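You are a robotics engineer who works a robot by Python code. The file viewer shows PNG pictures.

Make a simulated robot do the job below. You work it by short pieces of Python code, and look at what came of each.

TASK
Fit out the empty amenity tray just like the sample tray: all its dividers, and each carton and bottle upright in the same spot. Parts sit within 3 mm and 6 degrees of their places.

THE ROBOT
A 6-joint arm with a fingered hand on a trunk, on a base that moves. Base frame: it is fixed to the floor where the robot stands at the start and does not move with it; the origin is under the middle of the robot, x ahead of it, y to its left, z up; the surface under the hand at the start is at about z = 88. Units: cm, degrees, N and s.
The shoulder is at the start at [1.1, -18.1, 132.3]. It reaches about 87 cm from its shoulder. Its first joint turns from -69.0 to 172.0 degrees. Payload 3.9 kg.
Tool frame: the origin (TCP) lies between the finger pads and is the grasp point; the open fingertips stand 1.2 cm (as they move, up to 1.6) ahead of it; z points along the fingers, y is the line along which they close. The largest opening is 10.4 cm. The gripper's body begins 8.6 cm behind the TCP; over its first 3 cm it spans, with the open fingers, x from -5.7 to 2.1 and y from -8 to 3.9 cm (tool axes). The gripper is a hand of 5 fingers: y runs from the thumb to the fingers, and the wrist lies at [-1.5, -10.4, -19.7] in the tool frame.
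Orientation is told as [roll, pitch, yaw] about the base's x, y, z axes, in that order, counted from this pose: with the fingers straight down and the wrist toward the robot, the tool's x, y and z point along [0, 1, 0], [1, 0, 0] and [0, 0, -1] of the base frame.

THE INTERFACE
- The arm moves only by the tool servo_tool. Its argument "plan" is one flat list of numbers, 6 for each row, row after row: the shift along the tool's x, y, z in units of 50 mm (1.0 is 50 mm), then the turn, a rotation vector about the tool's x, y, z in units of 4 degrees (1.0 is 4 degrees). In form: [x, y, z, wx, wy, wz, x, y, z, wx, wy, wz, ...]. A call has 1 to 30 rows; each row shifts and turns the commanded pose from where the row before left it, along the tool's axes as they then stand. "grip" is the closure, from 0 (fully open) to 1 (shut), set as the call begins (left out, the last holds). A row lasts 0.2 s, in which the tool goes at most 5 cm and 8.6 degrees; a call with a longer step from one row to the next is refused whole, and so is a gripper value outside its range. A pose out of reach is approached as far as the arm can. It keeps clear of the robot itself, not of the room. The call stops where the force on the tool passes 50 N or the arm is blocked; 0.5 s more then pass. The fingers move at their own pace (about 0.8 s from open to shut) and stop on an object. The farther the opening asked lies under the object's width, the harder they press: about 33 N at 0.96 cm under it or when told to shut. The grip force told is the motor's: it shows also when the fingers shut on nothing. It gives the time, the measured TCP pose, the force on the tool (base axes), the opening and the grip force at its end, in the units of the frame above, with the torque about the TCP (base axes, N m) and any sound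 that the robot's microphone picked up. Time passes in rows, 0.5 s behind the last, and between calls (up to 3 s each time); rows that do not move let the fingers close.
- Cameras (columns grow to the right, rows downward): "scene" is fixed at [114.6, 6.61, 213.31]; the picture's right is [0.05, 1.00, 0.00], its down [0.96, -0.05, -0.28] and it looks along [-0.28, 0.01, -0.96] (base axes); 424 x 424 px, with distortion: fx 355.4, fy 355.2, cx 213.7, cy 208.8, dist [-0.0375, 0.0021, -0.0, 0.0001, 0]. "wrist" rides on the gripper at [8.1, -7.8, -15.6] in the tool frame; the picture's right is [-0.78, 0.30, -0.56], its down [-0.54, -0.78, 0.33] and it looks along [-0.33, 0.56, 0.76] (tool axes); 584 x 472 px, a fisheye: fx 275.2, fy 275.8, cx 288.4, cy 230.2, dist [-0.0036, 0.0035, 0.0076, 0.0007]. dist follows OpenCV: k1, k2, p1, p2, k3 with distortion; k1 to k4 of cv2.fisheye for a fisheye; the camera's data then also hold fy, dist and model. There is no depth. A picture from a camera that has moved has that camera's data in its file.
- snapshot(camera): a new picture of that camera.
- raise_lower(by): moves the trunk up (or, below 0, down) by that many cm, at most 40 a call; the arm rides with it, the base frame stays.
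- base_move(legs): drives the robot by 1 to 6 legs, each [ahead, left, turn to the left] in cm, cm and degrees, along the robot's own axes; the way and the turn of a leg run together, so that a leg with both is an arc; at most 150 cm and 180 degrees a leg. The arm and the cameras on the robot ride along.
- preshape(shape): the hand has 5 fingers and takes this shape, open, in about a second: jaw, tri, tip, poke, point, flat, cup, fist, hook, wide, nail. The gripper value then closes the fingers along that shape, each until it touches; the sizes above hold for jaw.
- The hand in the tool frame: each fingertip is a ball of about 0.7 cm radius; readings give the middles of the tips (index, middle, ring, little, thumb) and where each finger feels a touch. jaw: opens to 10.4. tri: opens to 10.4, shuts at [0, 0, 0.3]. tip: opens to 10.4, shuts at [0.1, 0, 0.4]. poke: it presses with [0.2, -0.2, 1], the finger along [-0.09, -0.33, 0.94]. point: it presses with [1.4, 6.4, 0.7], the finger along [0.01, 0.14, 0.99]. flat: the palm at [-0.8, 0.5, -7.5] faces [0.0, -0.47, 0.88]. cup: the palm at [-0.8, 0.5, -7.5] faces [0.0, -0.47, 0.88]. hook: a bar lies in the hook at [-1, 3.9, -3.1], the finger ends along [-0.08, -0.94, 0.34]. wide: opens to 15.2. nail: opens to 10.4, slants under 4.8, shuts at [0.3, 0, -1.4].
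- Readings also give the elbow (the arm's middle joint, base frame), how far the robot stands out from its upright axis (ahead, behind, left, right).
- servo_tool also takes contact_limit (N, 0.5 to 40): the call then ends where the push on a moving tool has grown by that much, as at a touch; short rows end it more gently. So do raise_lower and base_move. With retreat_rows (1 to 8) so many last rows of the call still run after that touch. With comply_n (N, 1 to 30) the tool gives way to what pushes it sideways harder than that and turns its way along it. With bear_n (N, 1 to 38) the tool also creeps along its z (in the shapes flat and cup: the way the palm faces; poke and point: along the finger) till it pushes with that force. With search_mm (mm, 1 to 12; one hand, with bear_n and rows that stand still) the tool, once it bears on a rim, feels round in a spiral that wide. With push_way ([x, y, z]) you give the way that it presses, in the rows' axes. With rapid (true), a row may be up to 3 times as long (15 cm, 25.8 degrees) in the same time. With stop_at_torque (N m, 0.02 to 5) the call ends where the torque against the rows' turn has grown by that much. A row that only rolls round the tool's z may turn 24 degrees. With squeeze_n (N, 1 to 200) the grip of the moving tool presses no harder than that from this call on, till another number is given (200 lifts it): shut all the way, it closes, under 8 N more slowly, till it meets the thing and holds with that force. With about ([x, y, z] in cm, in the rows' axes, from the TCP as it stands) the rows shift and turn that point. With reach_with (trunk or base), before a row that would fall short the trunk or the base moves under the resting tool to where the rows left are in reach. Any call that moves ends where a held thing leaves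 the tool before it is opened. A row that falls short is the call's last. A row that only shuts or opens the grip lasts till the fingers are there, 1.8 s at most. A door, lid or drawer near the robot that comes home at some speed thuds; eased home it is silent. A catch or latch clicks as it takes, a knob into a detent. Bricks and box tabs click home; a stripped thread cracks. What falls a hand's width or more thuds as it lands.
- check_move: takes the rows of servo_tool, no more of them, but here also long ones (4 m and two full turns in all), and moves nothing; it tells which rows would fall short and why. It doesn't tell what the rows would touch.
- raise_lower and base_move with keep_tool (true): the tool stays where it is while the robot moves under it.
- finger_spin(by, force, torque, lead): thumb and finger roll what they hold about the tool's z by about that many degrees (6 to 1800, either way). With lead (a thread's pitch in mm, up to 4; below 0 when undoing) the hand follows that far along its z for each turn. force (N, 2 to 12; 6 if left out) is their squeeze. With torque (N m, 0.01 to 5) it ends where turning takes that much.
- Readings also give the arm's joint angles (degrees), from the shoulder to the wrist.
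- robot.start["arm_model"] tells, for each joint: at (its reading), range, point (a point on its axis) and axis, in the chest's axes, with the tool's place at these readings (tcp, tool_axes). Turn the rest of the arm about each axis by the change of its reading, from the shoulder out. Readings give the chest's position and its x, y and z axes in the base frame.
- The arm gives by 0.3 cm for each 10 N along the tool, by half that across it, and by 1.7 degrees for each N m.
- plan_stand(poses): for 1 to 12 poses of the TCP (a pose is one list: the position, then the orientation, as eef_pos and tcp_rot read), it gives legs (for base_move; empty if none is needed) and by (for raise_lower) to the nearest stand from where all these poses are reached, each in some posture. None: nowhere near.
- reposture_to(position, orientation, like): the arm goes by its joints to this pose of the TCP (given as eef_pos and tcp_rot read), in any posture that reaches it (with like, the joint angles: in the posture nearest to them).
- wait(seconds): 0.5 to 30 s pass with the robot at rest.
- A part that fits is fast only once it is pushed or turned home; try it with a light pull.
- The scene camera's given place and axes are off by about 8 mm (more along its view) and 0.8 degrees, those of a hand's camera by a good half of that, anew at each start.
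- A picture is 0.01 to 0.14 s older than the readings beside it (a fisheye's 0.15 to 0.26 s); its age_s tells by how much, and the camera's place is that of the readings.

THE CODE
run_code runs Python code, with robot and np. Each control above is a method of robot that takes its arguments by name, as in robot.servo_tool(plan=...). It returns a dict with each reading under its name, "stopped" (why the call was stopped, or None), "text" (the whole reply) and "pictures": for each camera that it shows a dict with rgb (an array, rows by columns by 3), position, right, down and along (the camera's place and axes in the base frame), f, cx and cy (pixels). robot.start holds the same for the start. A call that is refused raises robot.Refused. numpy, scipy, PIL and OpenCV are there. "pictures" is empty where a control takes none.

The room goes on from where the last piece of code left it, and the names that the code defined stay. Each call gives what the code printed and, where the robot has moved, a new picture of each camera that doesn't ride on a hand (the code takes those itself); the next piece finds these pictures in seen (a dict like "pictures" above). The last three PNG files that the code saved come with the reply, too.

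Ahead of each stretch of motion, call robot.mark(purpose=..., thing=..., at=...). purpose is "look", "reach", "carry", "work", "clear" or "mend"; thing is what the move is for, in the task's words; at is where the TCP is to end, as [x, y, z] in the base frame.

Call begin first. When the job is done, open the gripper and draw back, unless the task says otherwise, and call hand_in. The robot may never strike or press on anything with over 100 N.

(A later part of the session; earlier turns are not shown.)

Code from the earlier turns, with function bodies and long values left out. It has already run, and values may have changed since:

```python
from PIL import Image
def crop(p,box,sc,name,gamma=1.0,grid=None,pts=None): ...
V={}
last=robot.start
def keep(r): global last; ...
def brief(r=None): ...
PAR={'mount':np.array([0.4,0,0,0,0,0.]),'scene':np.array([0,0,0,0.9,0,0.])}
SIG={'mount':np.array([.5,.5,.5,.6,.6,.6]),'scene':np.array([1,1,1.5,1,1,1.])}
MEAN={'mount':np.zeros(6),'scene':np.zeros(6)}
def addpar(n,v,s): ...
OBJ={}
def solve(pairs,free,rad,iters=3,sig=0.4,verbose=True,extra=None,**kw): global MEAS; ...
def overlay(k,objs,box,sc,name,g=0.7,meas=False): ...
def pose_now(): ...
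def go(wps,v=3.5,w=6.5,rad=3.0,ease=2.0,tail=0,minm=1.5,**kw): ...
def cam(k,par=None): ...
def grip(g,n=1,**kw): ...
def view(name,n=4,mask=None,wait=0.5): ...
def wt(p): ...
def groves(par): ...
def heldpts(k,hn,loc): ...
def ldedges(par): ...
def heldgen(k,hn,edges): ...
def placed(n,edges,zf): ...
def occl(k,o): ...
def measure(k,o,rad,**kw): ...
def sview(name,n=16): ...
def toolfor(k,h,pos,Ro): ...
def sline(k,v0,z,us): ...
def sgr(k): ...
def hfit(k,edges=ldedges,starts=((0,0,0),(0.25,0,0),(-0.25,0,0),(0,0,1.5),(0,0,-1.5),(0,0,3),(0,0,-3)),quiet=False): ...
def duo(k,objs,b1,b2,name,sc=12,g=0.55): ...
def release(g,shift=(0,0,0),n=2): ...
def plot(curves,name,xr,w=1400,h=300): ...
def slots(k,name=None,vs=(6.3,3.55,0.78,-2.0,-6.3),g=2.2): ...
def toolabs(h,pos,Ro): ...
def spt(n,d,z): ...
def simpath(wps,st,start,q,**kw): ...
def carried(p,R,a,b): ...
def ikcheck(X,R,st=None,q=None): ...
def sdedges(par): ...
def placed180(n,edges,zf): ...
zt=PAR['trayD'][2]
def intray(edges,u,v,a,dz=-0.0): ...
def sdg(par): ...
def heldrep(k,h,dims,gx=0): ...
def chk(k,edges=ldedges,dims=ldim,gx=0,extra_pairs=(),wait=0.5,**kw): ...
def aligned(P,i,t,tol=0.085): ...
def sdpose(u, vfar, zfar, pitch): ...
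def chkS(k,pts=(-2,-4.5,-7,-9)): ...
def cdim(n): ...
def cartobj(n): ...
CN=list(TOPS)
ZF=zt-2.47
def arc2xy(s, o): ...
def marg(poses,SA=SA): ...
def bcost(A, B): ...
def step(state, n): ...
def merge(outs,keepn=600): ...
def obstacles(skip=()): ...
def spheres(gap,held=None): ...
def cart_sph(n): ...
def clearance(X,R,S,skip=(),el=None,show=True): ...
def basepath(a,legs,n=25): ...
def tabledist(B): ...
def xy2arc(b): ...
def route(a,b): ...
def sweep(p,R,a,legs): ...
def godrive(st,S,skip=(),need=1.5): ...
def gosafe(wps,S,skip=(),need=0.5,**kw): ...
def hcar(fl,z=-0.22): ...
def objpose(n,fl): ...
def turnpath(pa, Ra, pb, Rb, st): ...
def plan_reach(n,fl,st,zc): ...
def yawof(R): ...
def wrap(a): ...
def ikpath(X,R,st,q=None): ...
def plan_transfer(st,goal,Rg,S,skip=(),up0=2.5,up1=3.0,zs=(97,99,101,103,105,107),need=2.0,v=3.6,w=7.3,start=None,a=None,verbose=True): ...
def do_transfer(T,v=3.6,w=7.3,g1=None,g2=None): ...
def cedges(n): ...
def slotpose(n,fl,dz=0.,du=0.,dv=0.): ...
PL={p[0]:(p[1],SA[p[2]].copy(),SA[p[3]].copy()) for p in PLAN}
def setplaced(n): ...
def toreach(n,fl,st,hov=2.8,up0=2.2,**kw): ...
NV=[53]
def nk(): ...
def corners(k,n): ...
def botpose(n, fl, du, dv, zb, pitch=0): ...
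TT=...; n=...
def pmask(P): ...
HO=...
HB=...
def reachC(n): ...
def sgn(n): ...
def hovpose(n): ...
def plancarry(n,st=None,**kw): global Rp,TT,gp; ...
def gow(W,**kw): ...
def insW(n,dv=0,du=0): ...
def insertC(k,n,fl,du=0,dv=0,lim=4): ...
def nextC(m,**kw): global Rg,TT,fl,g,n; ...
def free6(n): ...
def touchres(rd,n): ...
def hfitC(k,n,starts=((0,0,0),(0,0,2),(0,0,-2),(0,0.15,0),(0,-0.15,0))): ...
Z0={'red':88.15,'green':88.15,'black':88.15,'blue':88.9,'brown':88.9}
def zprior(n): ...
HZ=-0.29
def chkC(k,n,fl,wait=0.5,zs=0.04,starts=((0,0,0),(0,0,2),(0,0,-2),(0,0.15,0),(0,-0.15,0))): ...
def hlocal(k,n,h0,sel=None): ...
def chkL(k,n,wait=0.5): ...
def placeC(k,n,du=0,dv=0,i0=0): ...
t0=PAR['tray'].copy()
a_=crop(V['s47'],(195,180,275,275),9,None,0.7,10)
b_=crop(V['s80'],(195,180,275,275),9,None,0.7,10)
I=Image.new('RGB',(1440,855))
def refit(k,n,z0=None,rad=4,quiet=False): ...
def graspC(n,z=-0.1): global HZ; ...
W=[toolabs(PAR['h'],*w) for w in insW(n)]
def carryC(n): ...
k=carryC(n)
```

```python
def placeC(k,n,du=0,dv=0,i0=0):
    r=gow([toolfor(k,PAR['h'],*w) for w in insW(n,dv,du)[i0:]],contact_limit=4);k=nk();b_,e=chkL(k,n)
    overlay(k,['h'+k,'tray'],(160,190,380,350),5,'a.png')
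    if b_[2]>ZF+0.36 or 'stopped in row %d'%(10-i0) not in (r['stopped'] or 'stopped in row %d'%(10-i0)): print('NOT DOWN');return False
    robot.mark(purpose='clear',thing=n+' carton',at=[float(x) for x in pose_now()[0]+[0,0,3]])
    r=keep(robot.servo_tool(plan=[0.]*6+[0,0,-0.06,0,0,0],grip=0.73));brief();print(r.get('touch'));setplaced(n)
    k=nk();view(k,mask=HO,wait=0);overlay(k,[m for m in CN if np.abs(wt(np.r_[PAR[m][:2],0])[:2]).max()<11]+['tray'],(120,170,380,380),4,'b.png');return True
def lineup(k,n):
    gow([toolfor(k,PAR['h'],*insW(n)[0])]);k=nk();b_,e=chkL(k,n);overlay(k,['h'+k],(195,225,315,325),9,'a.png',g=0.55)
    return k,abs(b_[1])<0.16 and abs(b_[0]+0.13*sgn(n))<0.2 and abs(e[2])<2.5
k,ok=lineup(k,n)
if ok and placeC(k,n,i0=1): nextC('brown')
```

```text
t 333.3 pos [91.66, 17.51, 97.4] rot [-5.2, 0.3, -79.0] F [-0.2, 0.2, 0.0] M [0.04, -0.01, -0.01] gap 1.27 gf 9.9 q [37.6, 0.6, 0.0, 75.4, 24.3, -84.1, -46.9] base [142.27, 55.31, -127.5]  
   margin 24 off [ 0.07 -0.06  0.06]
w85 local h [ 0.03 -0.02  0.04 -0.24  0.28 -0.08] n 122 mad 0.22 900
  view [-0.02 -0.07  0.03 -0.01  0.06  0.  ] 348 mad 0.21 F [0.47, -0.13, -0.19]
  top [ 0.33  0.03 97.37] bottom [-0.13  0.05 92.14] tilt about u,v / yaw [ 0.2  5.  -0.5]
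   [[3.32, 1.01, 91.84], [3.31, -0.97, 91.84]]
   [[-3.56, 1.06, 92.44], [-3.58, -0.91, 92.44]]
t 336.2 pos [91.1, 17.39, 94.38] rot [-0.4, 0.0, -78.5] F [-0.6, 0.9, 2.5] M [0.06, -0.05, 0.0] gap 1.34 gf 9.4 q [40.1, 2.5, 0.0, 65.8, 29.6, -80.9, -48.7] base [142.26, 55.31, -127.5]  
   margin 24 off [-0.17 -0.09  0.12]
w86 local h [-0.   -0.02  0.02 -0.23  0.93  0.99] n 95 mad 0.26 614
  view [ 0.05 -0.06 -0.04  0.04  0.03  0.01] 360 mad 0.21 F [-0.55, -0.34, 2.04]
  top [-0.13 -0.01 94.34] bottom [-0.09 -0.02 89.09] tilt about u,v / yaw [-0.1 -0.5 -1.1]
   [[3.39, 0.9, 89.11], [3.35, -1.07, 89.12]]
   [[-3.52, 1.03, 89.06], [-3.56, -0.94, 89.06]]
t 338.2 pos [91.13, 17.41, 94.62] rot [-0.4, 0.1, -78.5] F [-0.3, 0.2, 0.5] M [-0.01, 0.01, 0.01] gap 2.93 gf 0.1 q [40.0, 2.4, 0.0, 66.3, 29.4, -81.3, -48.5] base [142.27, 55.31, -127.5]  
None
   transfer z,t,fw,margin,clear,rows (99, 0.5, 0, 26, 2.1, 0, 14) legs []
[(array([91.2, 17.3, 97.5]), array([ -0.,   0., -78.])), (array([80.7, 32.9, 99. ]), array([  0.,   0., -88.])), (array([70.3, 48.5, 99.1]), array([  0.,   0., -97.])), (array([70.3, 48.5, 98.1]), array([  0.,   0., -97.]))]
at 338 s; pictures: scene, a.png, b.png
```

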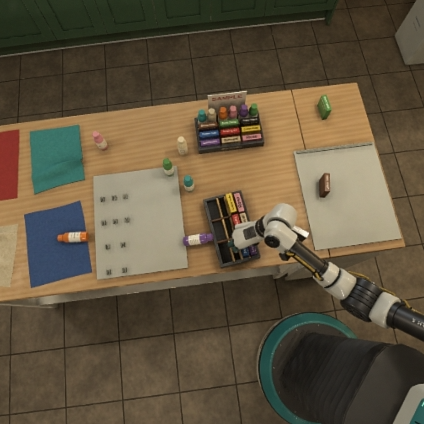

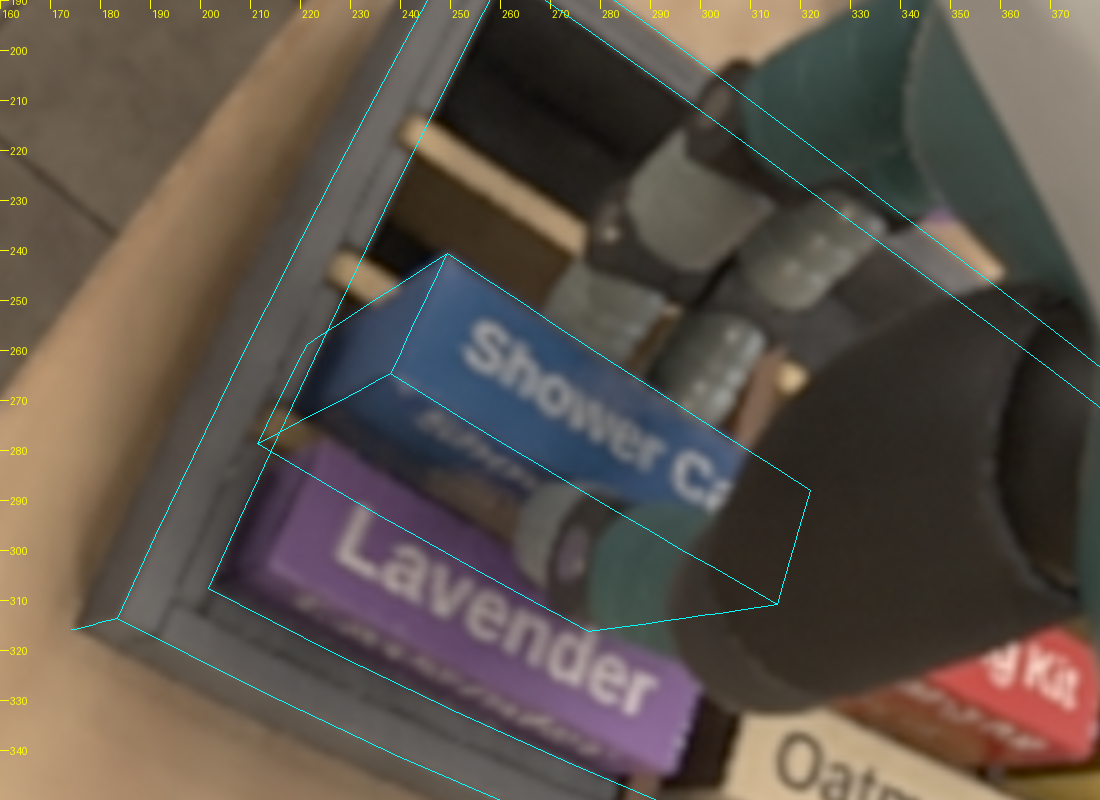

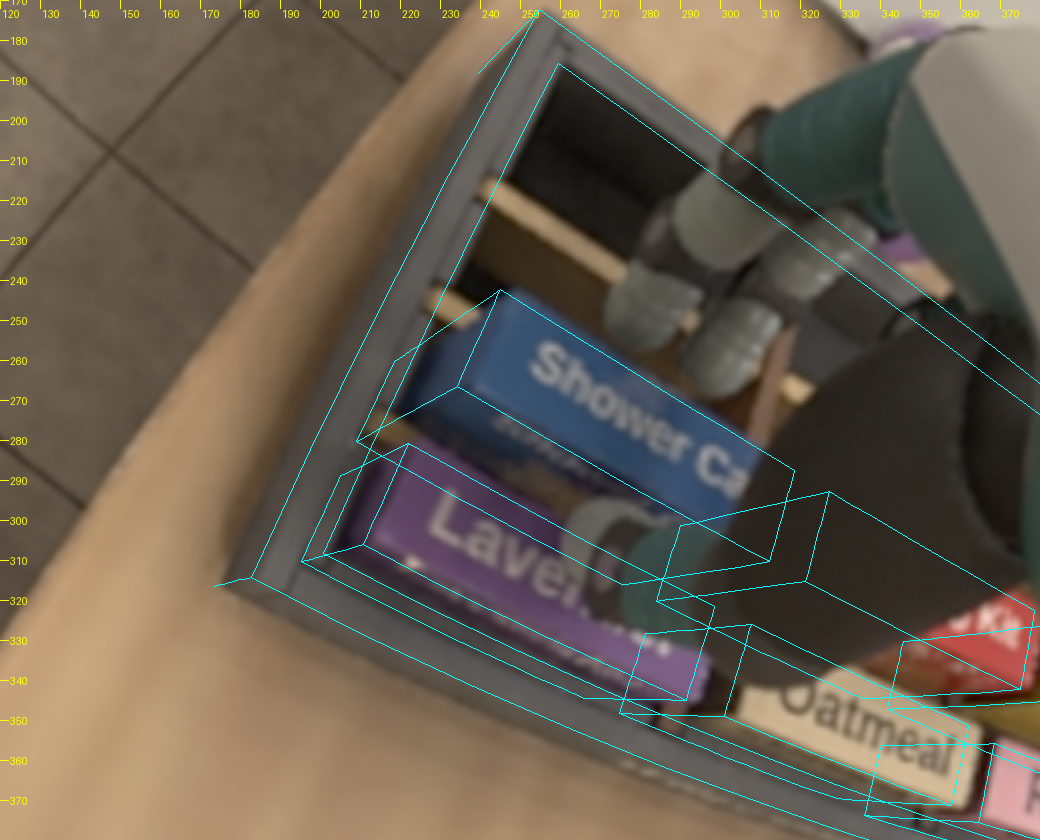

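```python
if reachC(n):
    graspC(n,-0.17);plancarry(n)
    W=[toolabs(PAR['h'],*w) for w in insW(n)];print(ikpath(np.array([x for x,r in W]),np.array([r for x,r in W]),TT[5])[1].round(0))
```

```text
t 341.4 pos [70.33, 48.74, 98.07] rot [0.3, -0.1, -96.8] F [0.4, -1.6, -0.3] M [0.01, 0.01, -0.01] gap 3.98 gf 0.1 q [27.4, 48.6, 0.0, 67.5, 70.4, -76.3, -48.5] base [142.26, 55.31, -127.5]  
   rows 14 margin 26 off [0.07 0.24 0.  ] [-0.13 -0.29  0.03]
   brown [ 70.39  48.59 173.12  88.93] d [ 0.13  0.06 -0.05  0.08] n 143 good 103 mad 0.20
   clear [(5.0, 'mat2', 0, 9), (6.0, 'table', 0, 9), (16.2, 'black', 0, 2)]
t 343.6 pos [70.25, 48.49, 95.3] rot [-0.1, 0.3, -97.3] F [0.0, 0.4, 0.4] M [0.02, -0.02, 0.0] gap 3.98 gf 0.1 q [27.2, 46.2, 0.0, 64.5, 68.1, -74.1, -50.8] base [142.26, 55.31, -127.5]  
   rows 5 margin 31 off [-0.13 -0.07 -0.1 ] [ 0.31  0.06 -0.42]
   brown [ 70.24  48.64 173.12  88.96] d [-0.15  0.05 -0.    0.03] n 144 good 116 mad 0.23
top centre in tool [-0.05 -0.08 -0.27]
t 345.6 pos [70.24, 48.5, 95.33] rot [-0.1, 0.3, -97.3] F [-0.3, 0.3, -0.1] M [-0.02, -0.03, -0.01] gap 1.51 gf 9.7 q [27.2, 46.2, 0.0, 64.6, 68.1, -74.1, -50.7] base [142.26, 55.31, -127.5]  
   tips [[0.92, 1.31, 0.42], [-0.87, 1.38, 0.39], [-2.52, -0.71, -5.7], [-3.59, -0.81, -6.3], [-0.03, -1.77, 0.29]] ['touch: [[0.9, 0.71, 0.37], [-0.82, 0.89, 0.4], -, -, [0.02, -1.13, 0.31]]']
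zprior -0.21
w90 h [-0.11 -0.18 -0.2  -1.11 -0.22 -3.93] n 129 mad 0.16 [923, 939, 923, 923, 910] touch res [ 0.8 -0.4  0.1]
   transfer z,t,fw,margin,clear,rows (105, 0.5, 0, 20, 2.7, 0, 17) legs []
[(array([ 70.3,  48.6, 103.5]), array([ -0.,   0., -97.])), (array([ 81.3,  31.6, 105. ]), array([  0.,   0., -90.])), (array([ 92.4,  14.6, 103.5]), array([ -5.,   1., -82.])), (array([92.4, 14.6, 98.9]), array([ -5.,   1., -82.]))]
[20. 20. 20. 20. 21. 21. 22. 22. 22. 22.]
at 346 s; pictures: scene, a.png, b.png
```

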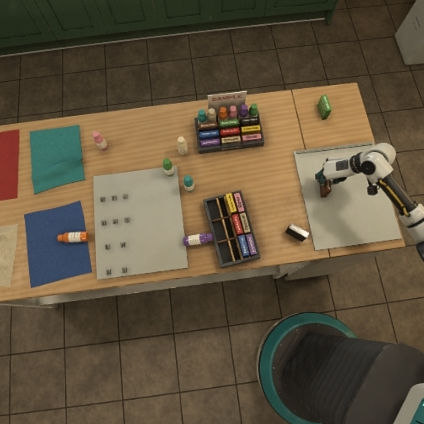

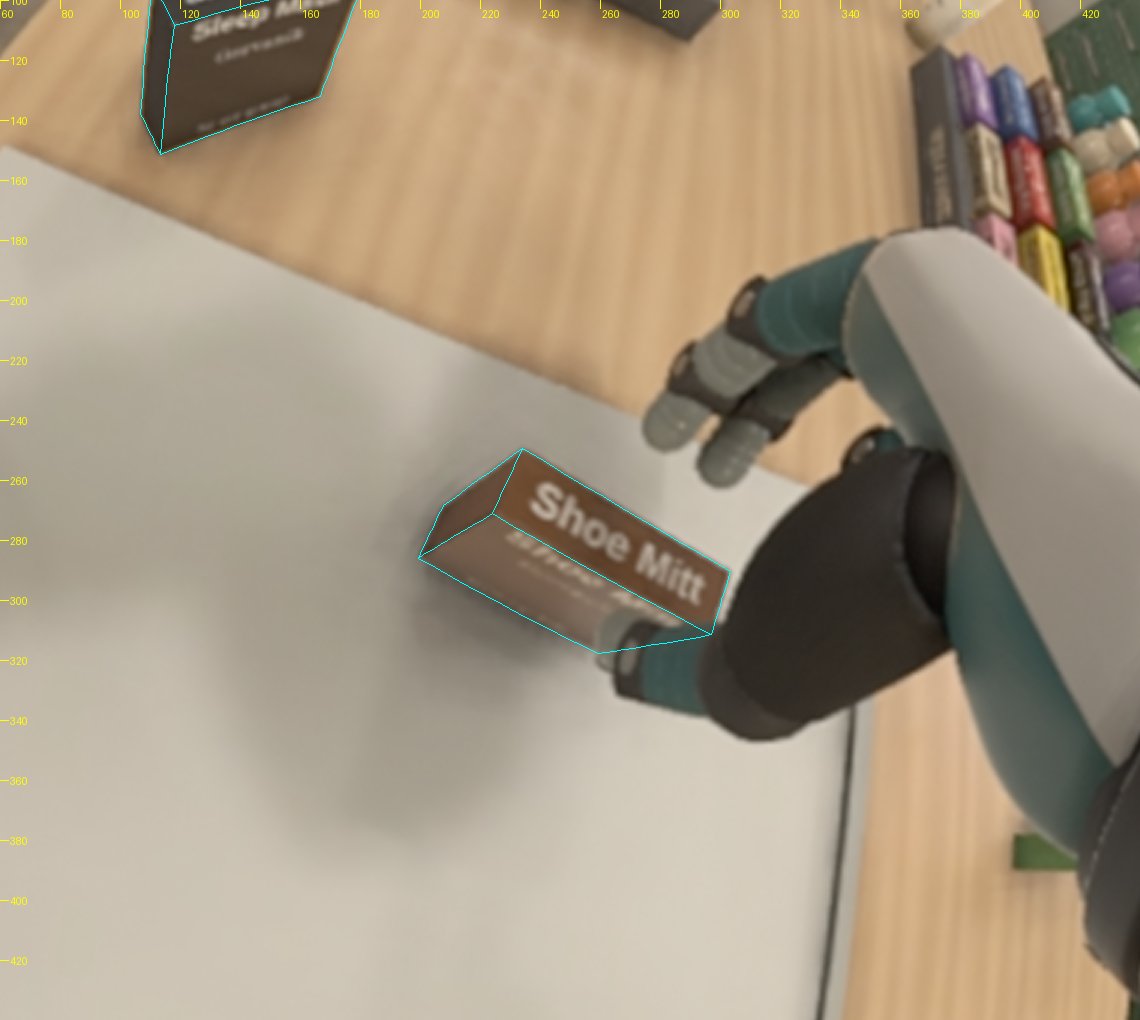

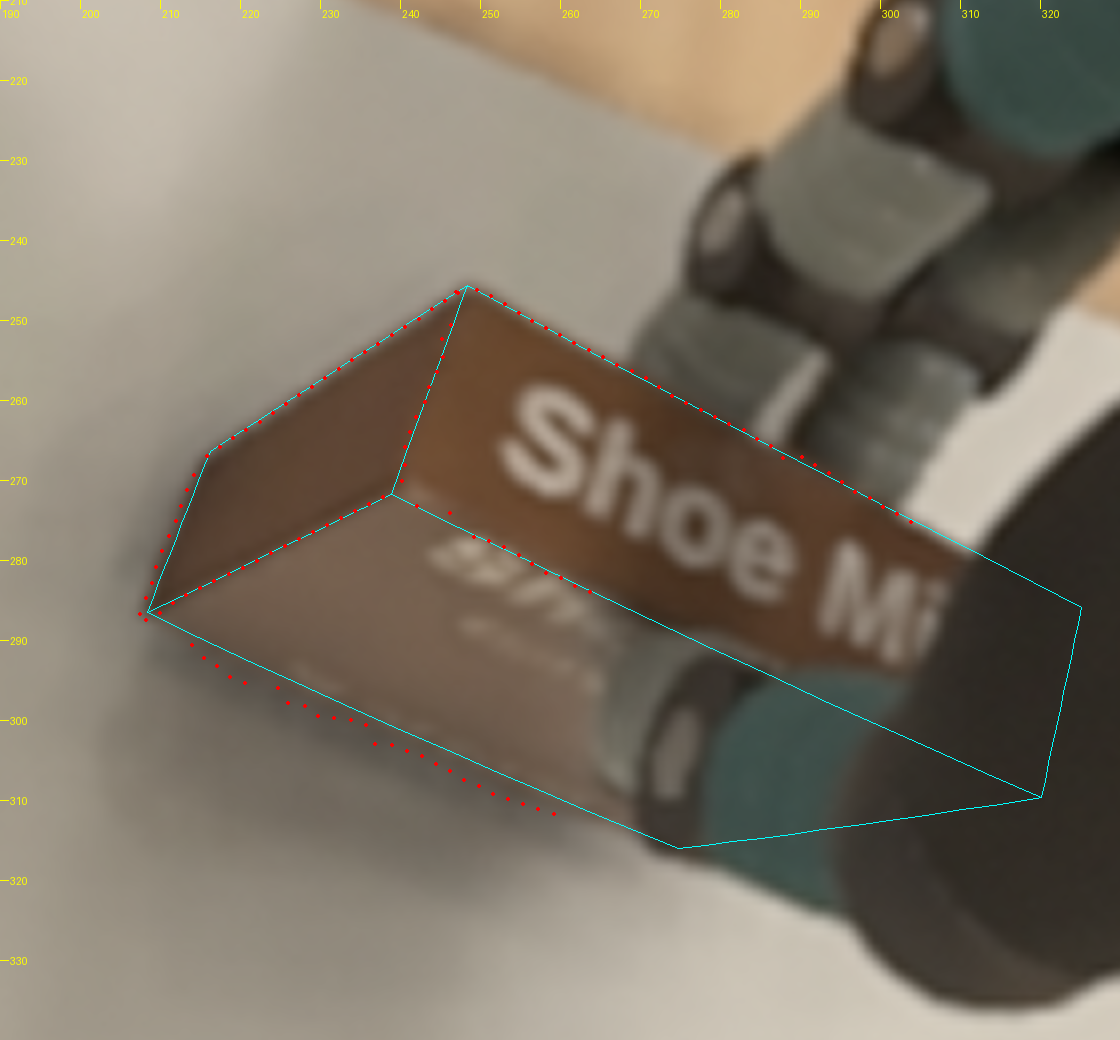

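```python
def hovpose(n): s=sgn(n);return botpose(n,PL[n][0],-s*0.13,-0.05,ZF+5.25+1.0,-s*5)
plancarry(n)
k=carryC(n)
```

```text
transfer z,t,fw,margin,clear,rows (104, 0.5, 0, 20, 2.3, 0, 16) legs []
[(array([ 70.3,  48.6, 102.5]), array([ -0.,   0., -97.])), (array([ 81.3,  31.6, 104. ]), array([  0.,   0., -90.])), (array([ 92.4,  14.6, 103.2]), array([ -5.,   1., -82.])), (array([ 92.4,  14.6, 101.7]), array([ -5.,   1., -82.]))]
t 350.0 pos [92.74, 14.7, 101.79] rot [-4.7, 0.7, -82.4] F [-0.1, 0.1, -0.1] M [0.02, 0.01, -0.02] gap 1.35 gf 9.8 q [42.5, -3.4, 0.0, 74.9, 18.6, -87.2, -41.2] base [142.26, 55.31, -127.5]  
   rows 16 margin 20 off [0.33 0.12 0.09] [-0.05 -0.12  0.02]
w91 local h [-0.08 -0.19 -0.2  -1.9  -1.08 -2.96] n 114 mad 0.26 705
  view [ 0.07 -0.03  0.06 -0.    0.08  0.02] 325 mad 0.22 F [-0.31, 0.27, -0.01]
  top [  0.76  -0.04 102.1 ] bottom [ 0.08 -0.13 95.5 ] tilt about u,v / yaw [-0.8  5.9 -0.9]
   [[3.53, 0.79, 95.13], [3.5, -1.18, 95.16]]
   [[-3.34, 0.91, 95.84], [-3.37, -1.06, 95.87]]
at 351 s; pictures: scene, a.png, b.png
```

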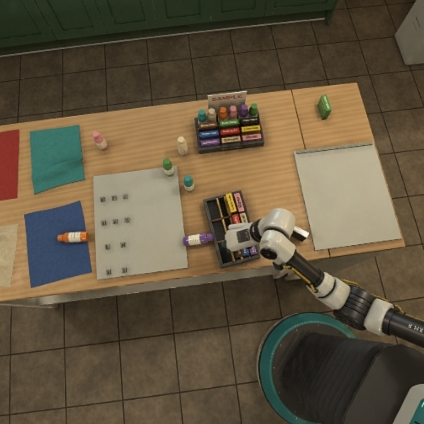

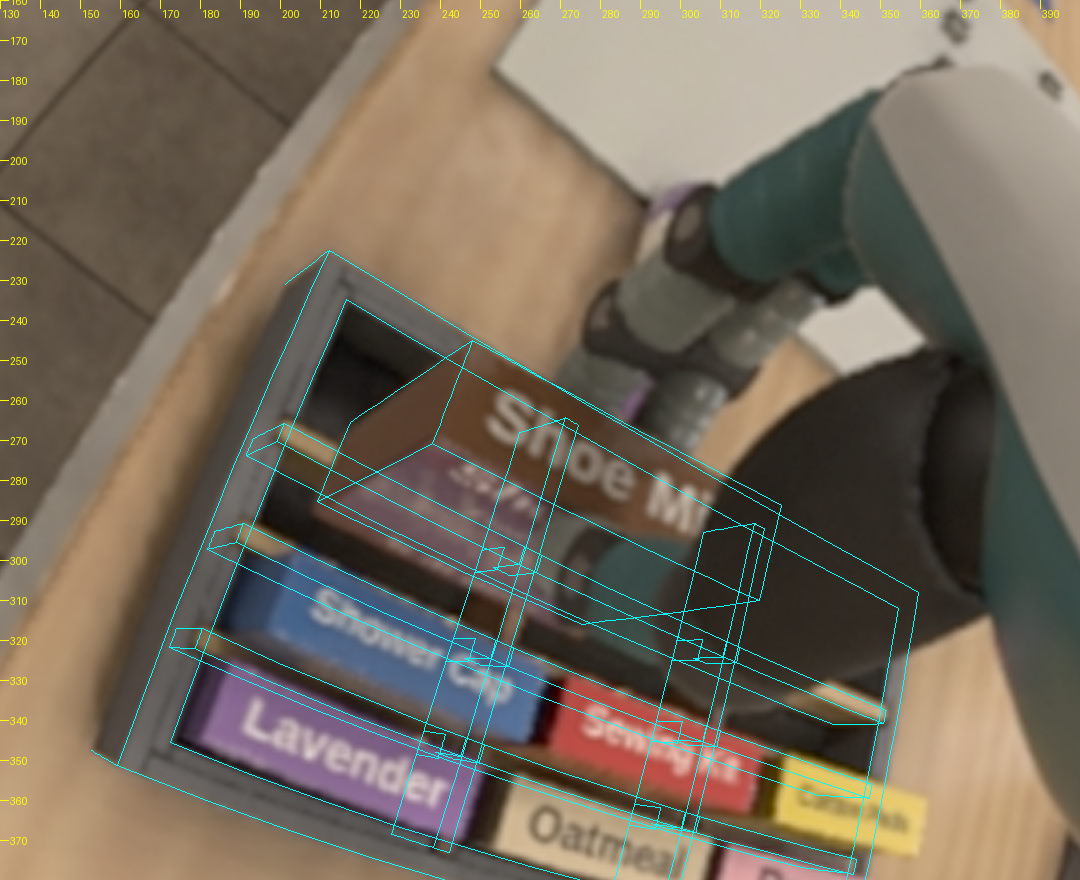

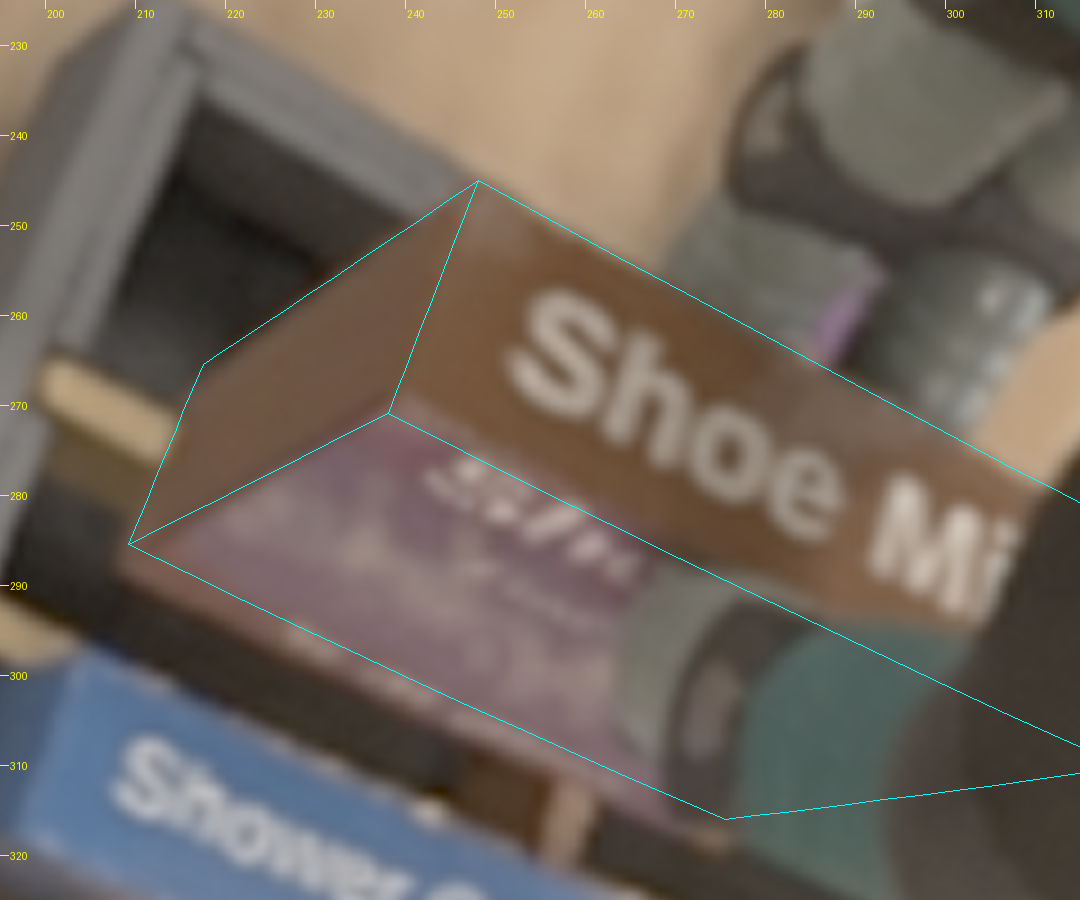

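```python
def hmulti(k,n,h0,rolls=(-3,-1.5,0,1.5,3),pit=(-1.5,0,1.5)):
    ex=touchres(V[k]['rd'],n);OBJ['h'+k]=heldgen(k,'h',cedges(n));bs=[];h0=np.array(h0,float)
    for a in rolls:
      for p in pit:
        PAR['h']=h0+[0,0,0,a,p,0];MEAN['h']=PAR['h'].copy();MEAN['h'][2]=HZ;SIG['h']=np.array([.15,.1,.04,2,2,2])
        r=solve([(k,'h'+k)],['h'],1.3,iters=3,step=2,endm=1.5,verbose=False,extra=ex)[k,'h'+k];m=MEAS[k,'h'+k]
        bs.append((int((np.exp(-(r/0.4)**2)*np.minimum(m[:,6],12)).sum()),PAR['h'].copy()))
    bs.sort(key=lambda b:-b[0]);seen_=[]
    for s,h in bs:
        if all(np.abs(h-x)[3:].max()>0.7 for x in seen_): seen_.append(h);print('   ',s,h.round(2))
    PAR['h']=bs[0][1].copy()
hmulti(k,n,[-0.08,-0.19,-0.2,0,-0.5,-3.2]);corners(k,n)
overlay(k,['h'+k],(195,225,315,325),9,'b.png',g=0.55)
```

```text
974 [-0.05 -0.17 -0.2   0.87 -0.71 -3.2 ]
    705 [-0.05 -0.18 -0.21  1.58 -0.61 -2.96]
    704 [-0.08 -0.2  -0.2  -2.05 -1.05 -2.72]
    700 [-0.03 -0.17 -0.2   3.49  0.38 -3.29]
   [[3.62, 1.11, 95.21], [3.58, -0.86, 95.14]]
   [[-3.26, 1.19, 95.86], [-3.29, -0.78, 95.8]]
at 351 s; pictures: b.png
```

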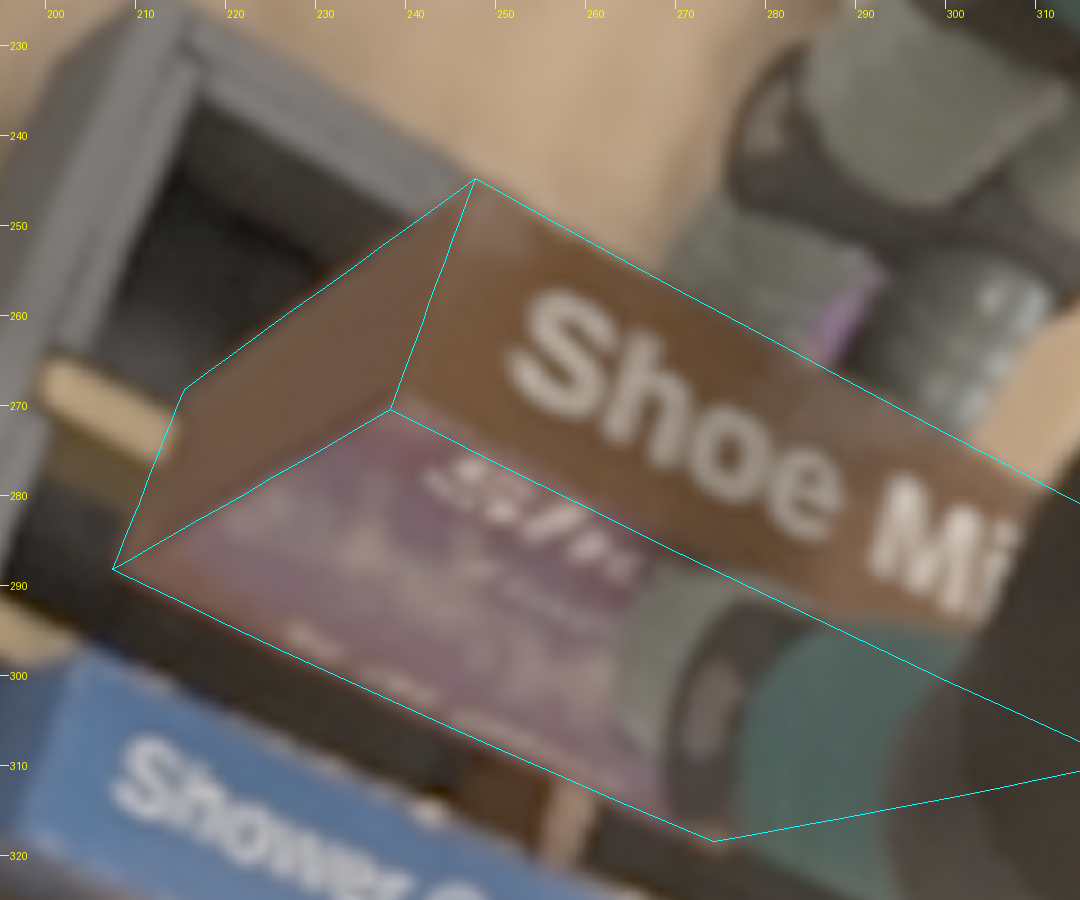

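```python
def lineup(k,n):
    s=sgn(n);W=[botpose(n,PL[n][0],-s*0.13,0,z,-s*5) for z in (94.8,93.9,93.0,zt+0.6)]
    r=gow([toolfor(k,PAR['h'],*w) for w in W],contact_limit=4);k=nk();b_,e=chkL(k,n);overlay(k,['h'+k],(195,225,315,325),9,'a.png',g=0.55)
    return k,(not r['stopped']) and abs(b_[1])<0.16 and abs(b_[0]+0.13*sgn(n))<0.2 and abs(e[2])<2.5
k,ok=lineup(k,n);print(ok)
```

```text
t 352.4 pos [92.45, 14.52, 98.51] rot [-4.2, -1.2, -81.4] F [-0.1, 0.1, 0.7] M [0.0, 0.01, 0.0] gap 1.34 gf 10.0 q [40.7, -2.0, 0.0, 71.4, 22.2, -81.6, -44.1] base [142.26, 55.31, -127.5]  
   margin 21 off [ 0.17 -0.13  0.04]
w92 local h [-0.05 -0.19 -0.21  0.8  -0.76 -2.87] n 112 mad 0.27 733
  view [-0.02 -0.01  0.02 -0.02  0.07  0.01] 365 mad 0.20 F [-0.18, -0.37, -0.06]
  top [ 0.45 -0.1  98.62] bottom [-0.14 -0.11 92.01] tilt about u,v / yaw [-0.2  5.1 -0.2]
   [[3.31, 0.86, 91.7], [3.3, -1.11, 91.71]]
   [[-3.57, 0.88, 92.31], [-3.58, -1.09, 92.32]]
True
at 353 s; pictures: scene, a.png
```

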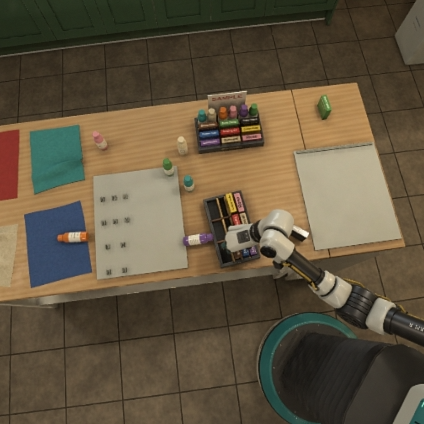

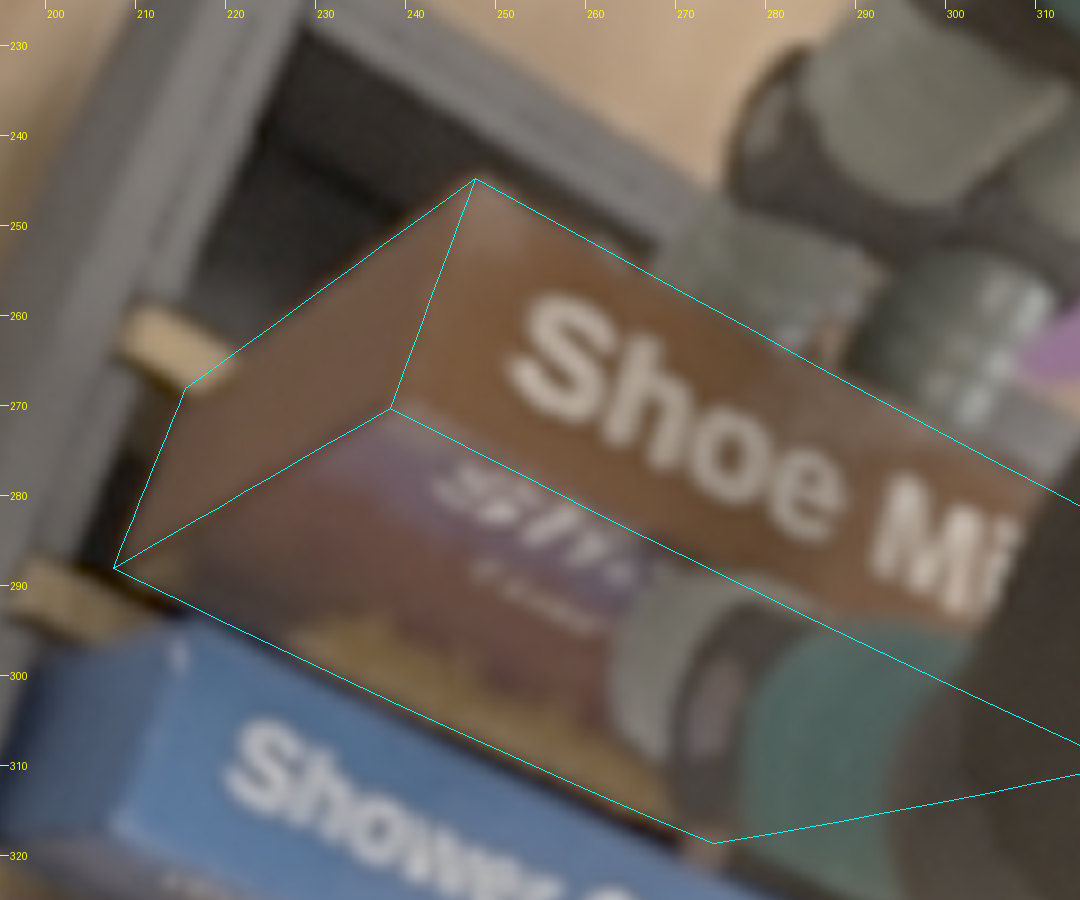

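```python
def insW(n,dv=0,du=0):
    s=sgn(n);fl=PL[n][0]
    st=[(-0.13,zt+0.48,5),(-0.13,zt+0.27,5),(-0.13,zt-0.05,5),(0.0,zt-0.1,4.7),(0.12,zt-0.15,4),(0.12,zt-0.5,2.7),(0.08,zt-0.95,1.3),(0.05,zt-1.5,0.4),(0.05,zt-2.05,0),(0.05,ZF-0.03,0)]
    return [botpose(n,fl,s*a+du,dv,z,-s*p) for a,z,p in st]
if placeC(k,n,i0=0): nextC('green')
```

```text
t 355.3 pos [91.76, 14.44, 95.61] rot [0.6, -1.1, -81.4] F [-0.4, 0.2, 4.0] M [0.03, 0.02, 0.01] gap 1.28 gf 9.6 q [43.1, 0.2, 0.0, 62.3, 27.5, -78.5, -45.2] base [142.26, 55.31, -127.5]  
   margin 21 off [-0.24 -0.11  0.17]
w93 local h [-0.03 -0.28 -0.22 -0.71  0.01 -3.31] n 102 mad 0.28 607
  view [ 0.08  0.04 -0.02  0.02  0.02  0.02] 356 mad 0.22 F [-0.74, -0.49, 3.78]
  top [-0.09  0.1  95.86] bottom [-0.03 -0.1  89.23] tilt about u,v / yaw [-1.7 -0.5  0.3]
   [[3.42, 0.9, 89.22], [3.43, -1.07, 89.28]]
   [[-3.49, 0.86, 89.17], [-3.48, -1.11, 89.23]]
t 357.3 pos [91.85, 14.62, 95.69] rot [0.7, -1.0, -81.4] F [-0.2, 0.2, -1.0] M [-0.03, -0.02, 0.01] gap 3.17 gf 0.1 q [42.9, 0.1, 0.0, 62.8, 27.4, -79.0, -44.9] base [142.26, 55.31, -127.5]  
None
   transfer z,t,fw,margin,clear,rows (101, 0.3, 0, 24, 2.3, 7, 10) legs [[-35.0, -24.0, 18.0], [-2.0, -47.0, 18.0]]
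[(array([91.9, 14.7, 99.5]), array([  1.,  -1., -81.])), (array([ 83.9,  23.2, 101. ]), array([  0.,   0., -92.])), (array([37.5, 53.4, 99.5]), array([  0.,   0., -82.])), (array([37.5, 53.4, 97.4]), array([  0.,   0., -82.]))]
at 357 s; pictures: scene, a.png, b.png
```

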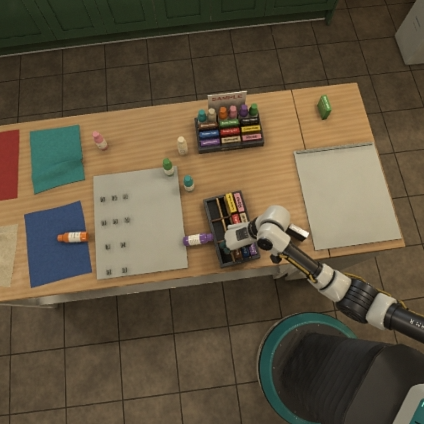

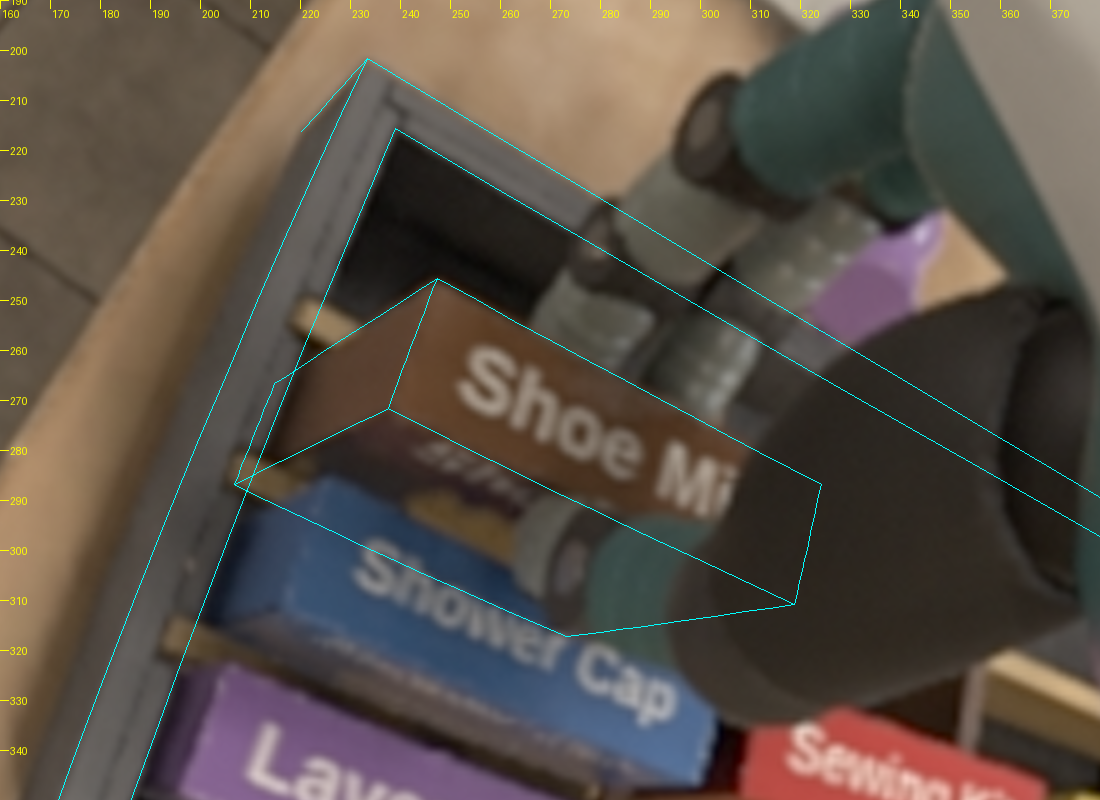

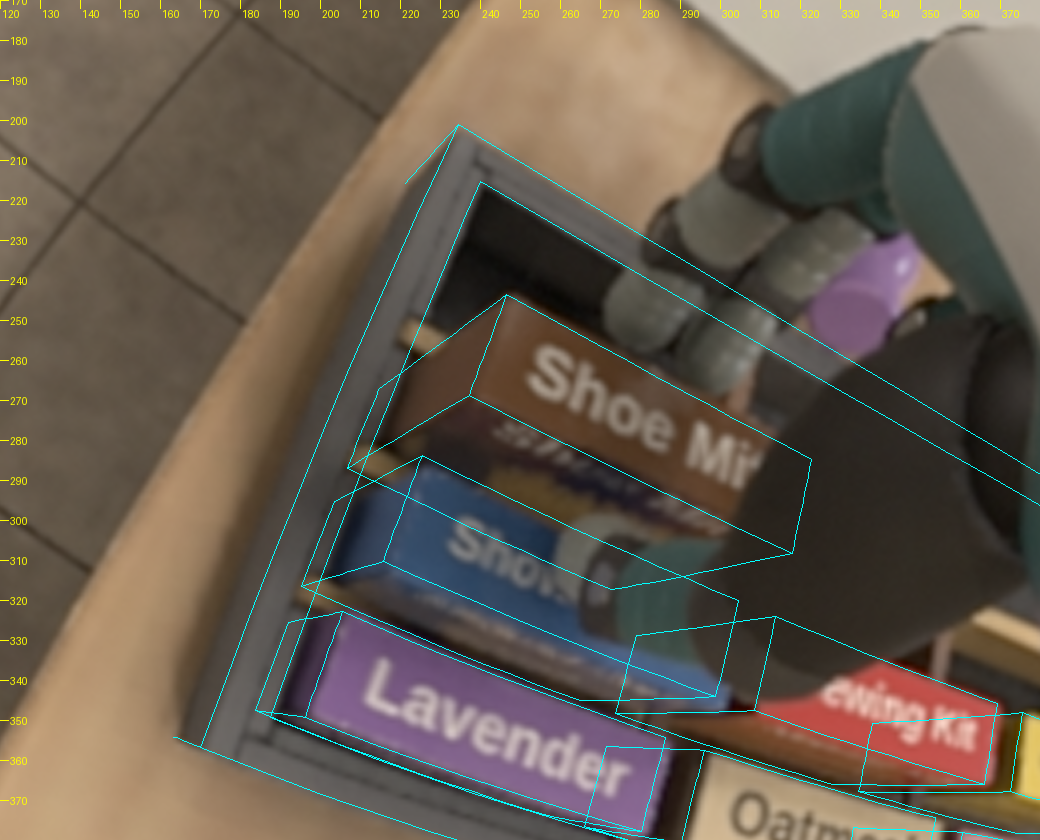

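```python
if reachC(n):
    graspC(n,-0.15);plancarry(n)
    W=[toolabs(PAR['h'],*w) for w in insW(n)];print(ikpath(np.array([x for x,r in W]),np.array([r for x,r in W]),TT[5])[1].round(0))
```

```text
t 359.1 pos [83.88, 23.1, 101.06] rot [0.3, 0.2, -91.9] F [0.1, 0.7, 0.4] M [0.0, -0.01, 0.02] gap 2.93 gf 0.1 q [40.6, 12.7, 0.0, 75.1, 33.2, -86.4, -34.7] base [142.26, 55.31, -127.5]  
   rows 7 margin 24 off [-0.07 -0.05  0.06] [ 0.19 -0.31  0.19]
t 365.6 pos [64.44, 47.67, 101.16] rot [0.4, 0.3, -56.0] F [-0.3, 0.2, 0.1] M [0.0, 0.02, -0.03] gap 2.93 gf 0.1 q [40.7, 12.5, 0.0, 75.2, 33.0, -86.5, -34.6] base [92.98, 107.92, -91.9]  
t 368.3 pos [37.39, 53.14, 97.22] rot [-0.3, -0.1, -81.4] F [-0.7, 0.0, -0.2] M [0.03, -0.03, 0.0] gap 3.97 gf 0.2 q [40.3, 37.7, 0.0, 53.8, 48.1, -67.8, -34.4] base [92.99, 107.91, -91.9]  
   rows 11 margin 29 off [-0.12 -0.23 -0.17] [-0.14  0.28  0.12]
   green [37.43 53.47  8.59 88.13] d [-0.07  0.07  0.1  -0.05] n 127 good 104 mad 0.16
   clear [(5.2, 'table', 0, 9), (14.6, 'mat2', 0, 0), (20.9, 'samp', 0, 5)]
t 370.9 pos [37.39, 53.44, 94.48] rot [-0.2, -0.1, -81.3] F [0.2, -0.9, 0.1] M [0.01, 0.0, -0.03] gap 3.97 gf 0.0 q [40.3, 36.5, 0.0, 49.5, 48.4, -64.5, -37.3] base [92.99, 107.91, -91.9]  
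   rows 5 margin 23 off [-0.04 -0.   -0.13] [-0.13  0.18  0.11]
   green [37.27 53.48  9.05 88.12] d [-0.15  0.    0.46 -0.01] n 142 good 125 mad 0.21
top centre in tool [-0.09  0.02 -0.1 ]
t 372.9 pos [37.36, 53.42, 94.65] rot [-0.2, -0.1, -81.3] F [-0.8, 0.1, 0.0] M [-0.03, 0.02, 0.06] gap 1.42 gf 10.3 q [40.0, 36.6, 0.0, 50.0, 48.5, -64.6, -37.1] base [92.99, 107.91, -91.9]  
   tips [[0.97, 1.35, 0.44], [-0.85, 1.33, 0.4], [-2.55, -0.65, -5.73], [-3.62, -0.77, -6.37], [0.01, -1.78, 0.28]] ['touch: [[0.94, 0.83, 0.38], [-0.84, 0.88, 0.52], -, -, [0.06, -1.24, 0.31]]']
zprior -0.16
w97 h [-0.05 -0.27 -0.17 -1.24  0.15 -0.41] n 115 mad 0.15 [868, 868, 868, 868, 788] touch res [-0.7  0.4 -0.9]
   transfer z,t,fw,margin,clear,rows (105, 0.3, 6, 12, 2.0, 8, 11) legs [[-1.0, 35.0, -18.0], [25.0, 26.0, -18.0], [18.0, 24.0, -18.0], [10.0, 28.0, -18.0], [10.0, 29.0, -18.0]]
[(array([ 37.4,  53.5, 103.5]), array([ -0.,  -0., -81.])), (array([ 43.7,  47.7, 105. ]), array([   0.,    0., -108.])), (array([ 83.6,  13.2, 103.5]), array([ -5.,   1., 101.])), (array([ 83.6,  13.2, 101.7]), array([ -5.,   1., 101.]))]
[17. 17. 18. 18. 18. 19. 20. 21. 22. 22.]
at 373 s; pictures: scene, a.png, b.png
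```

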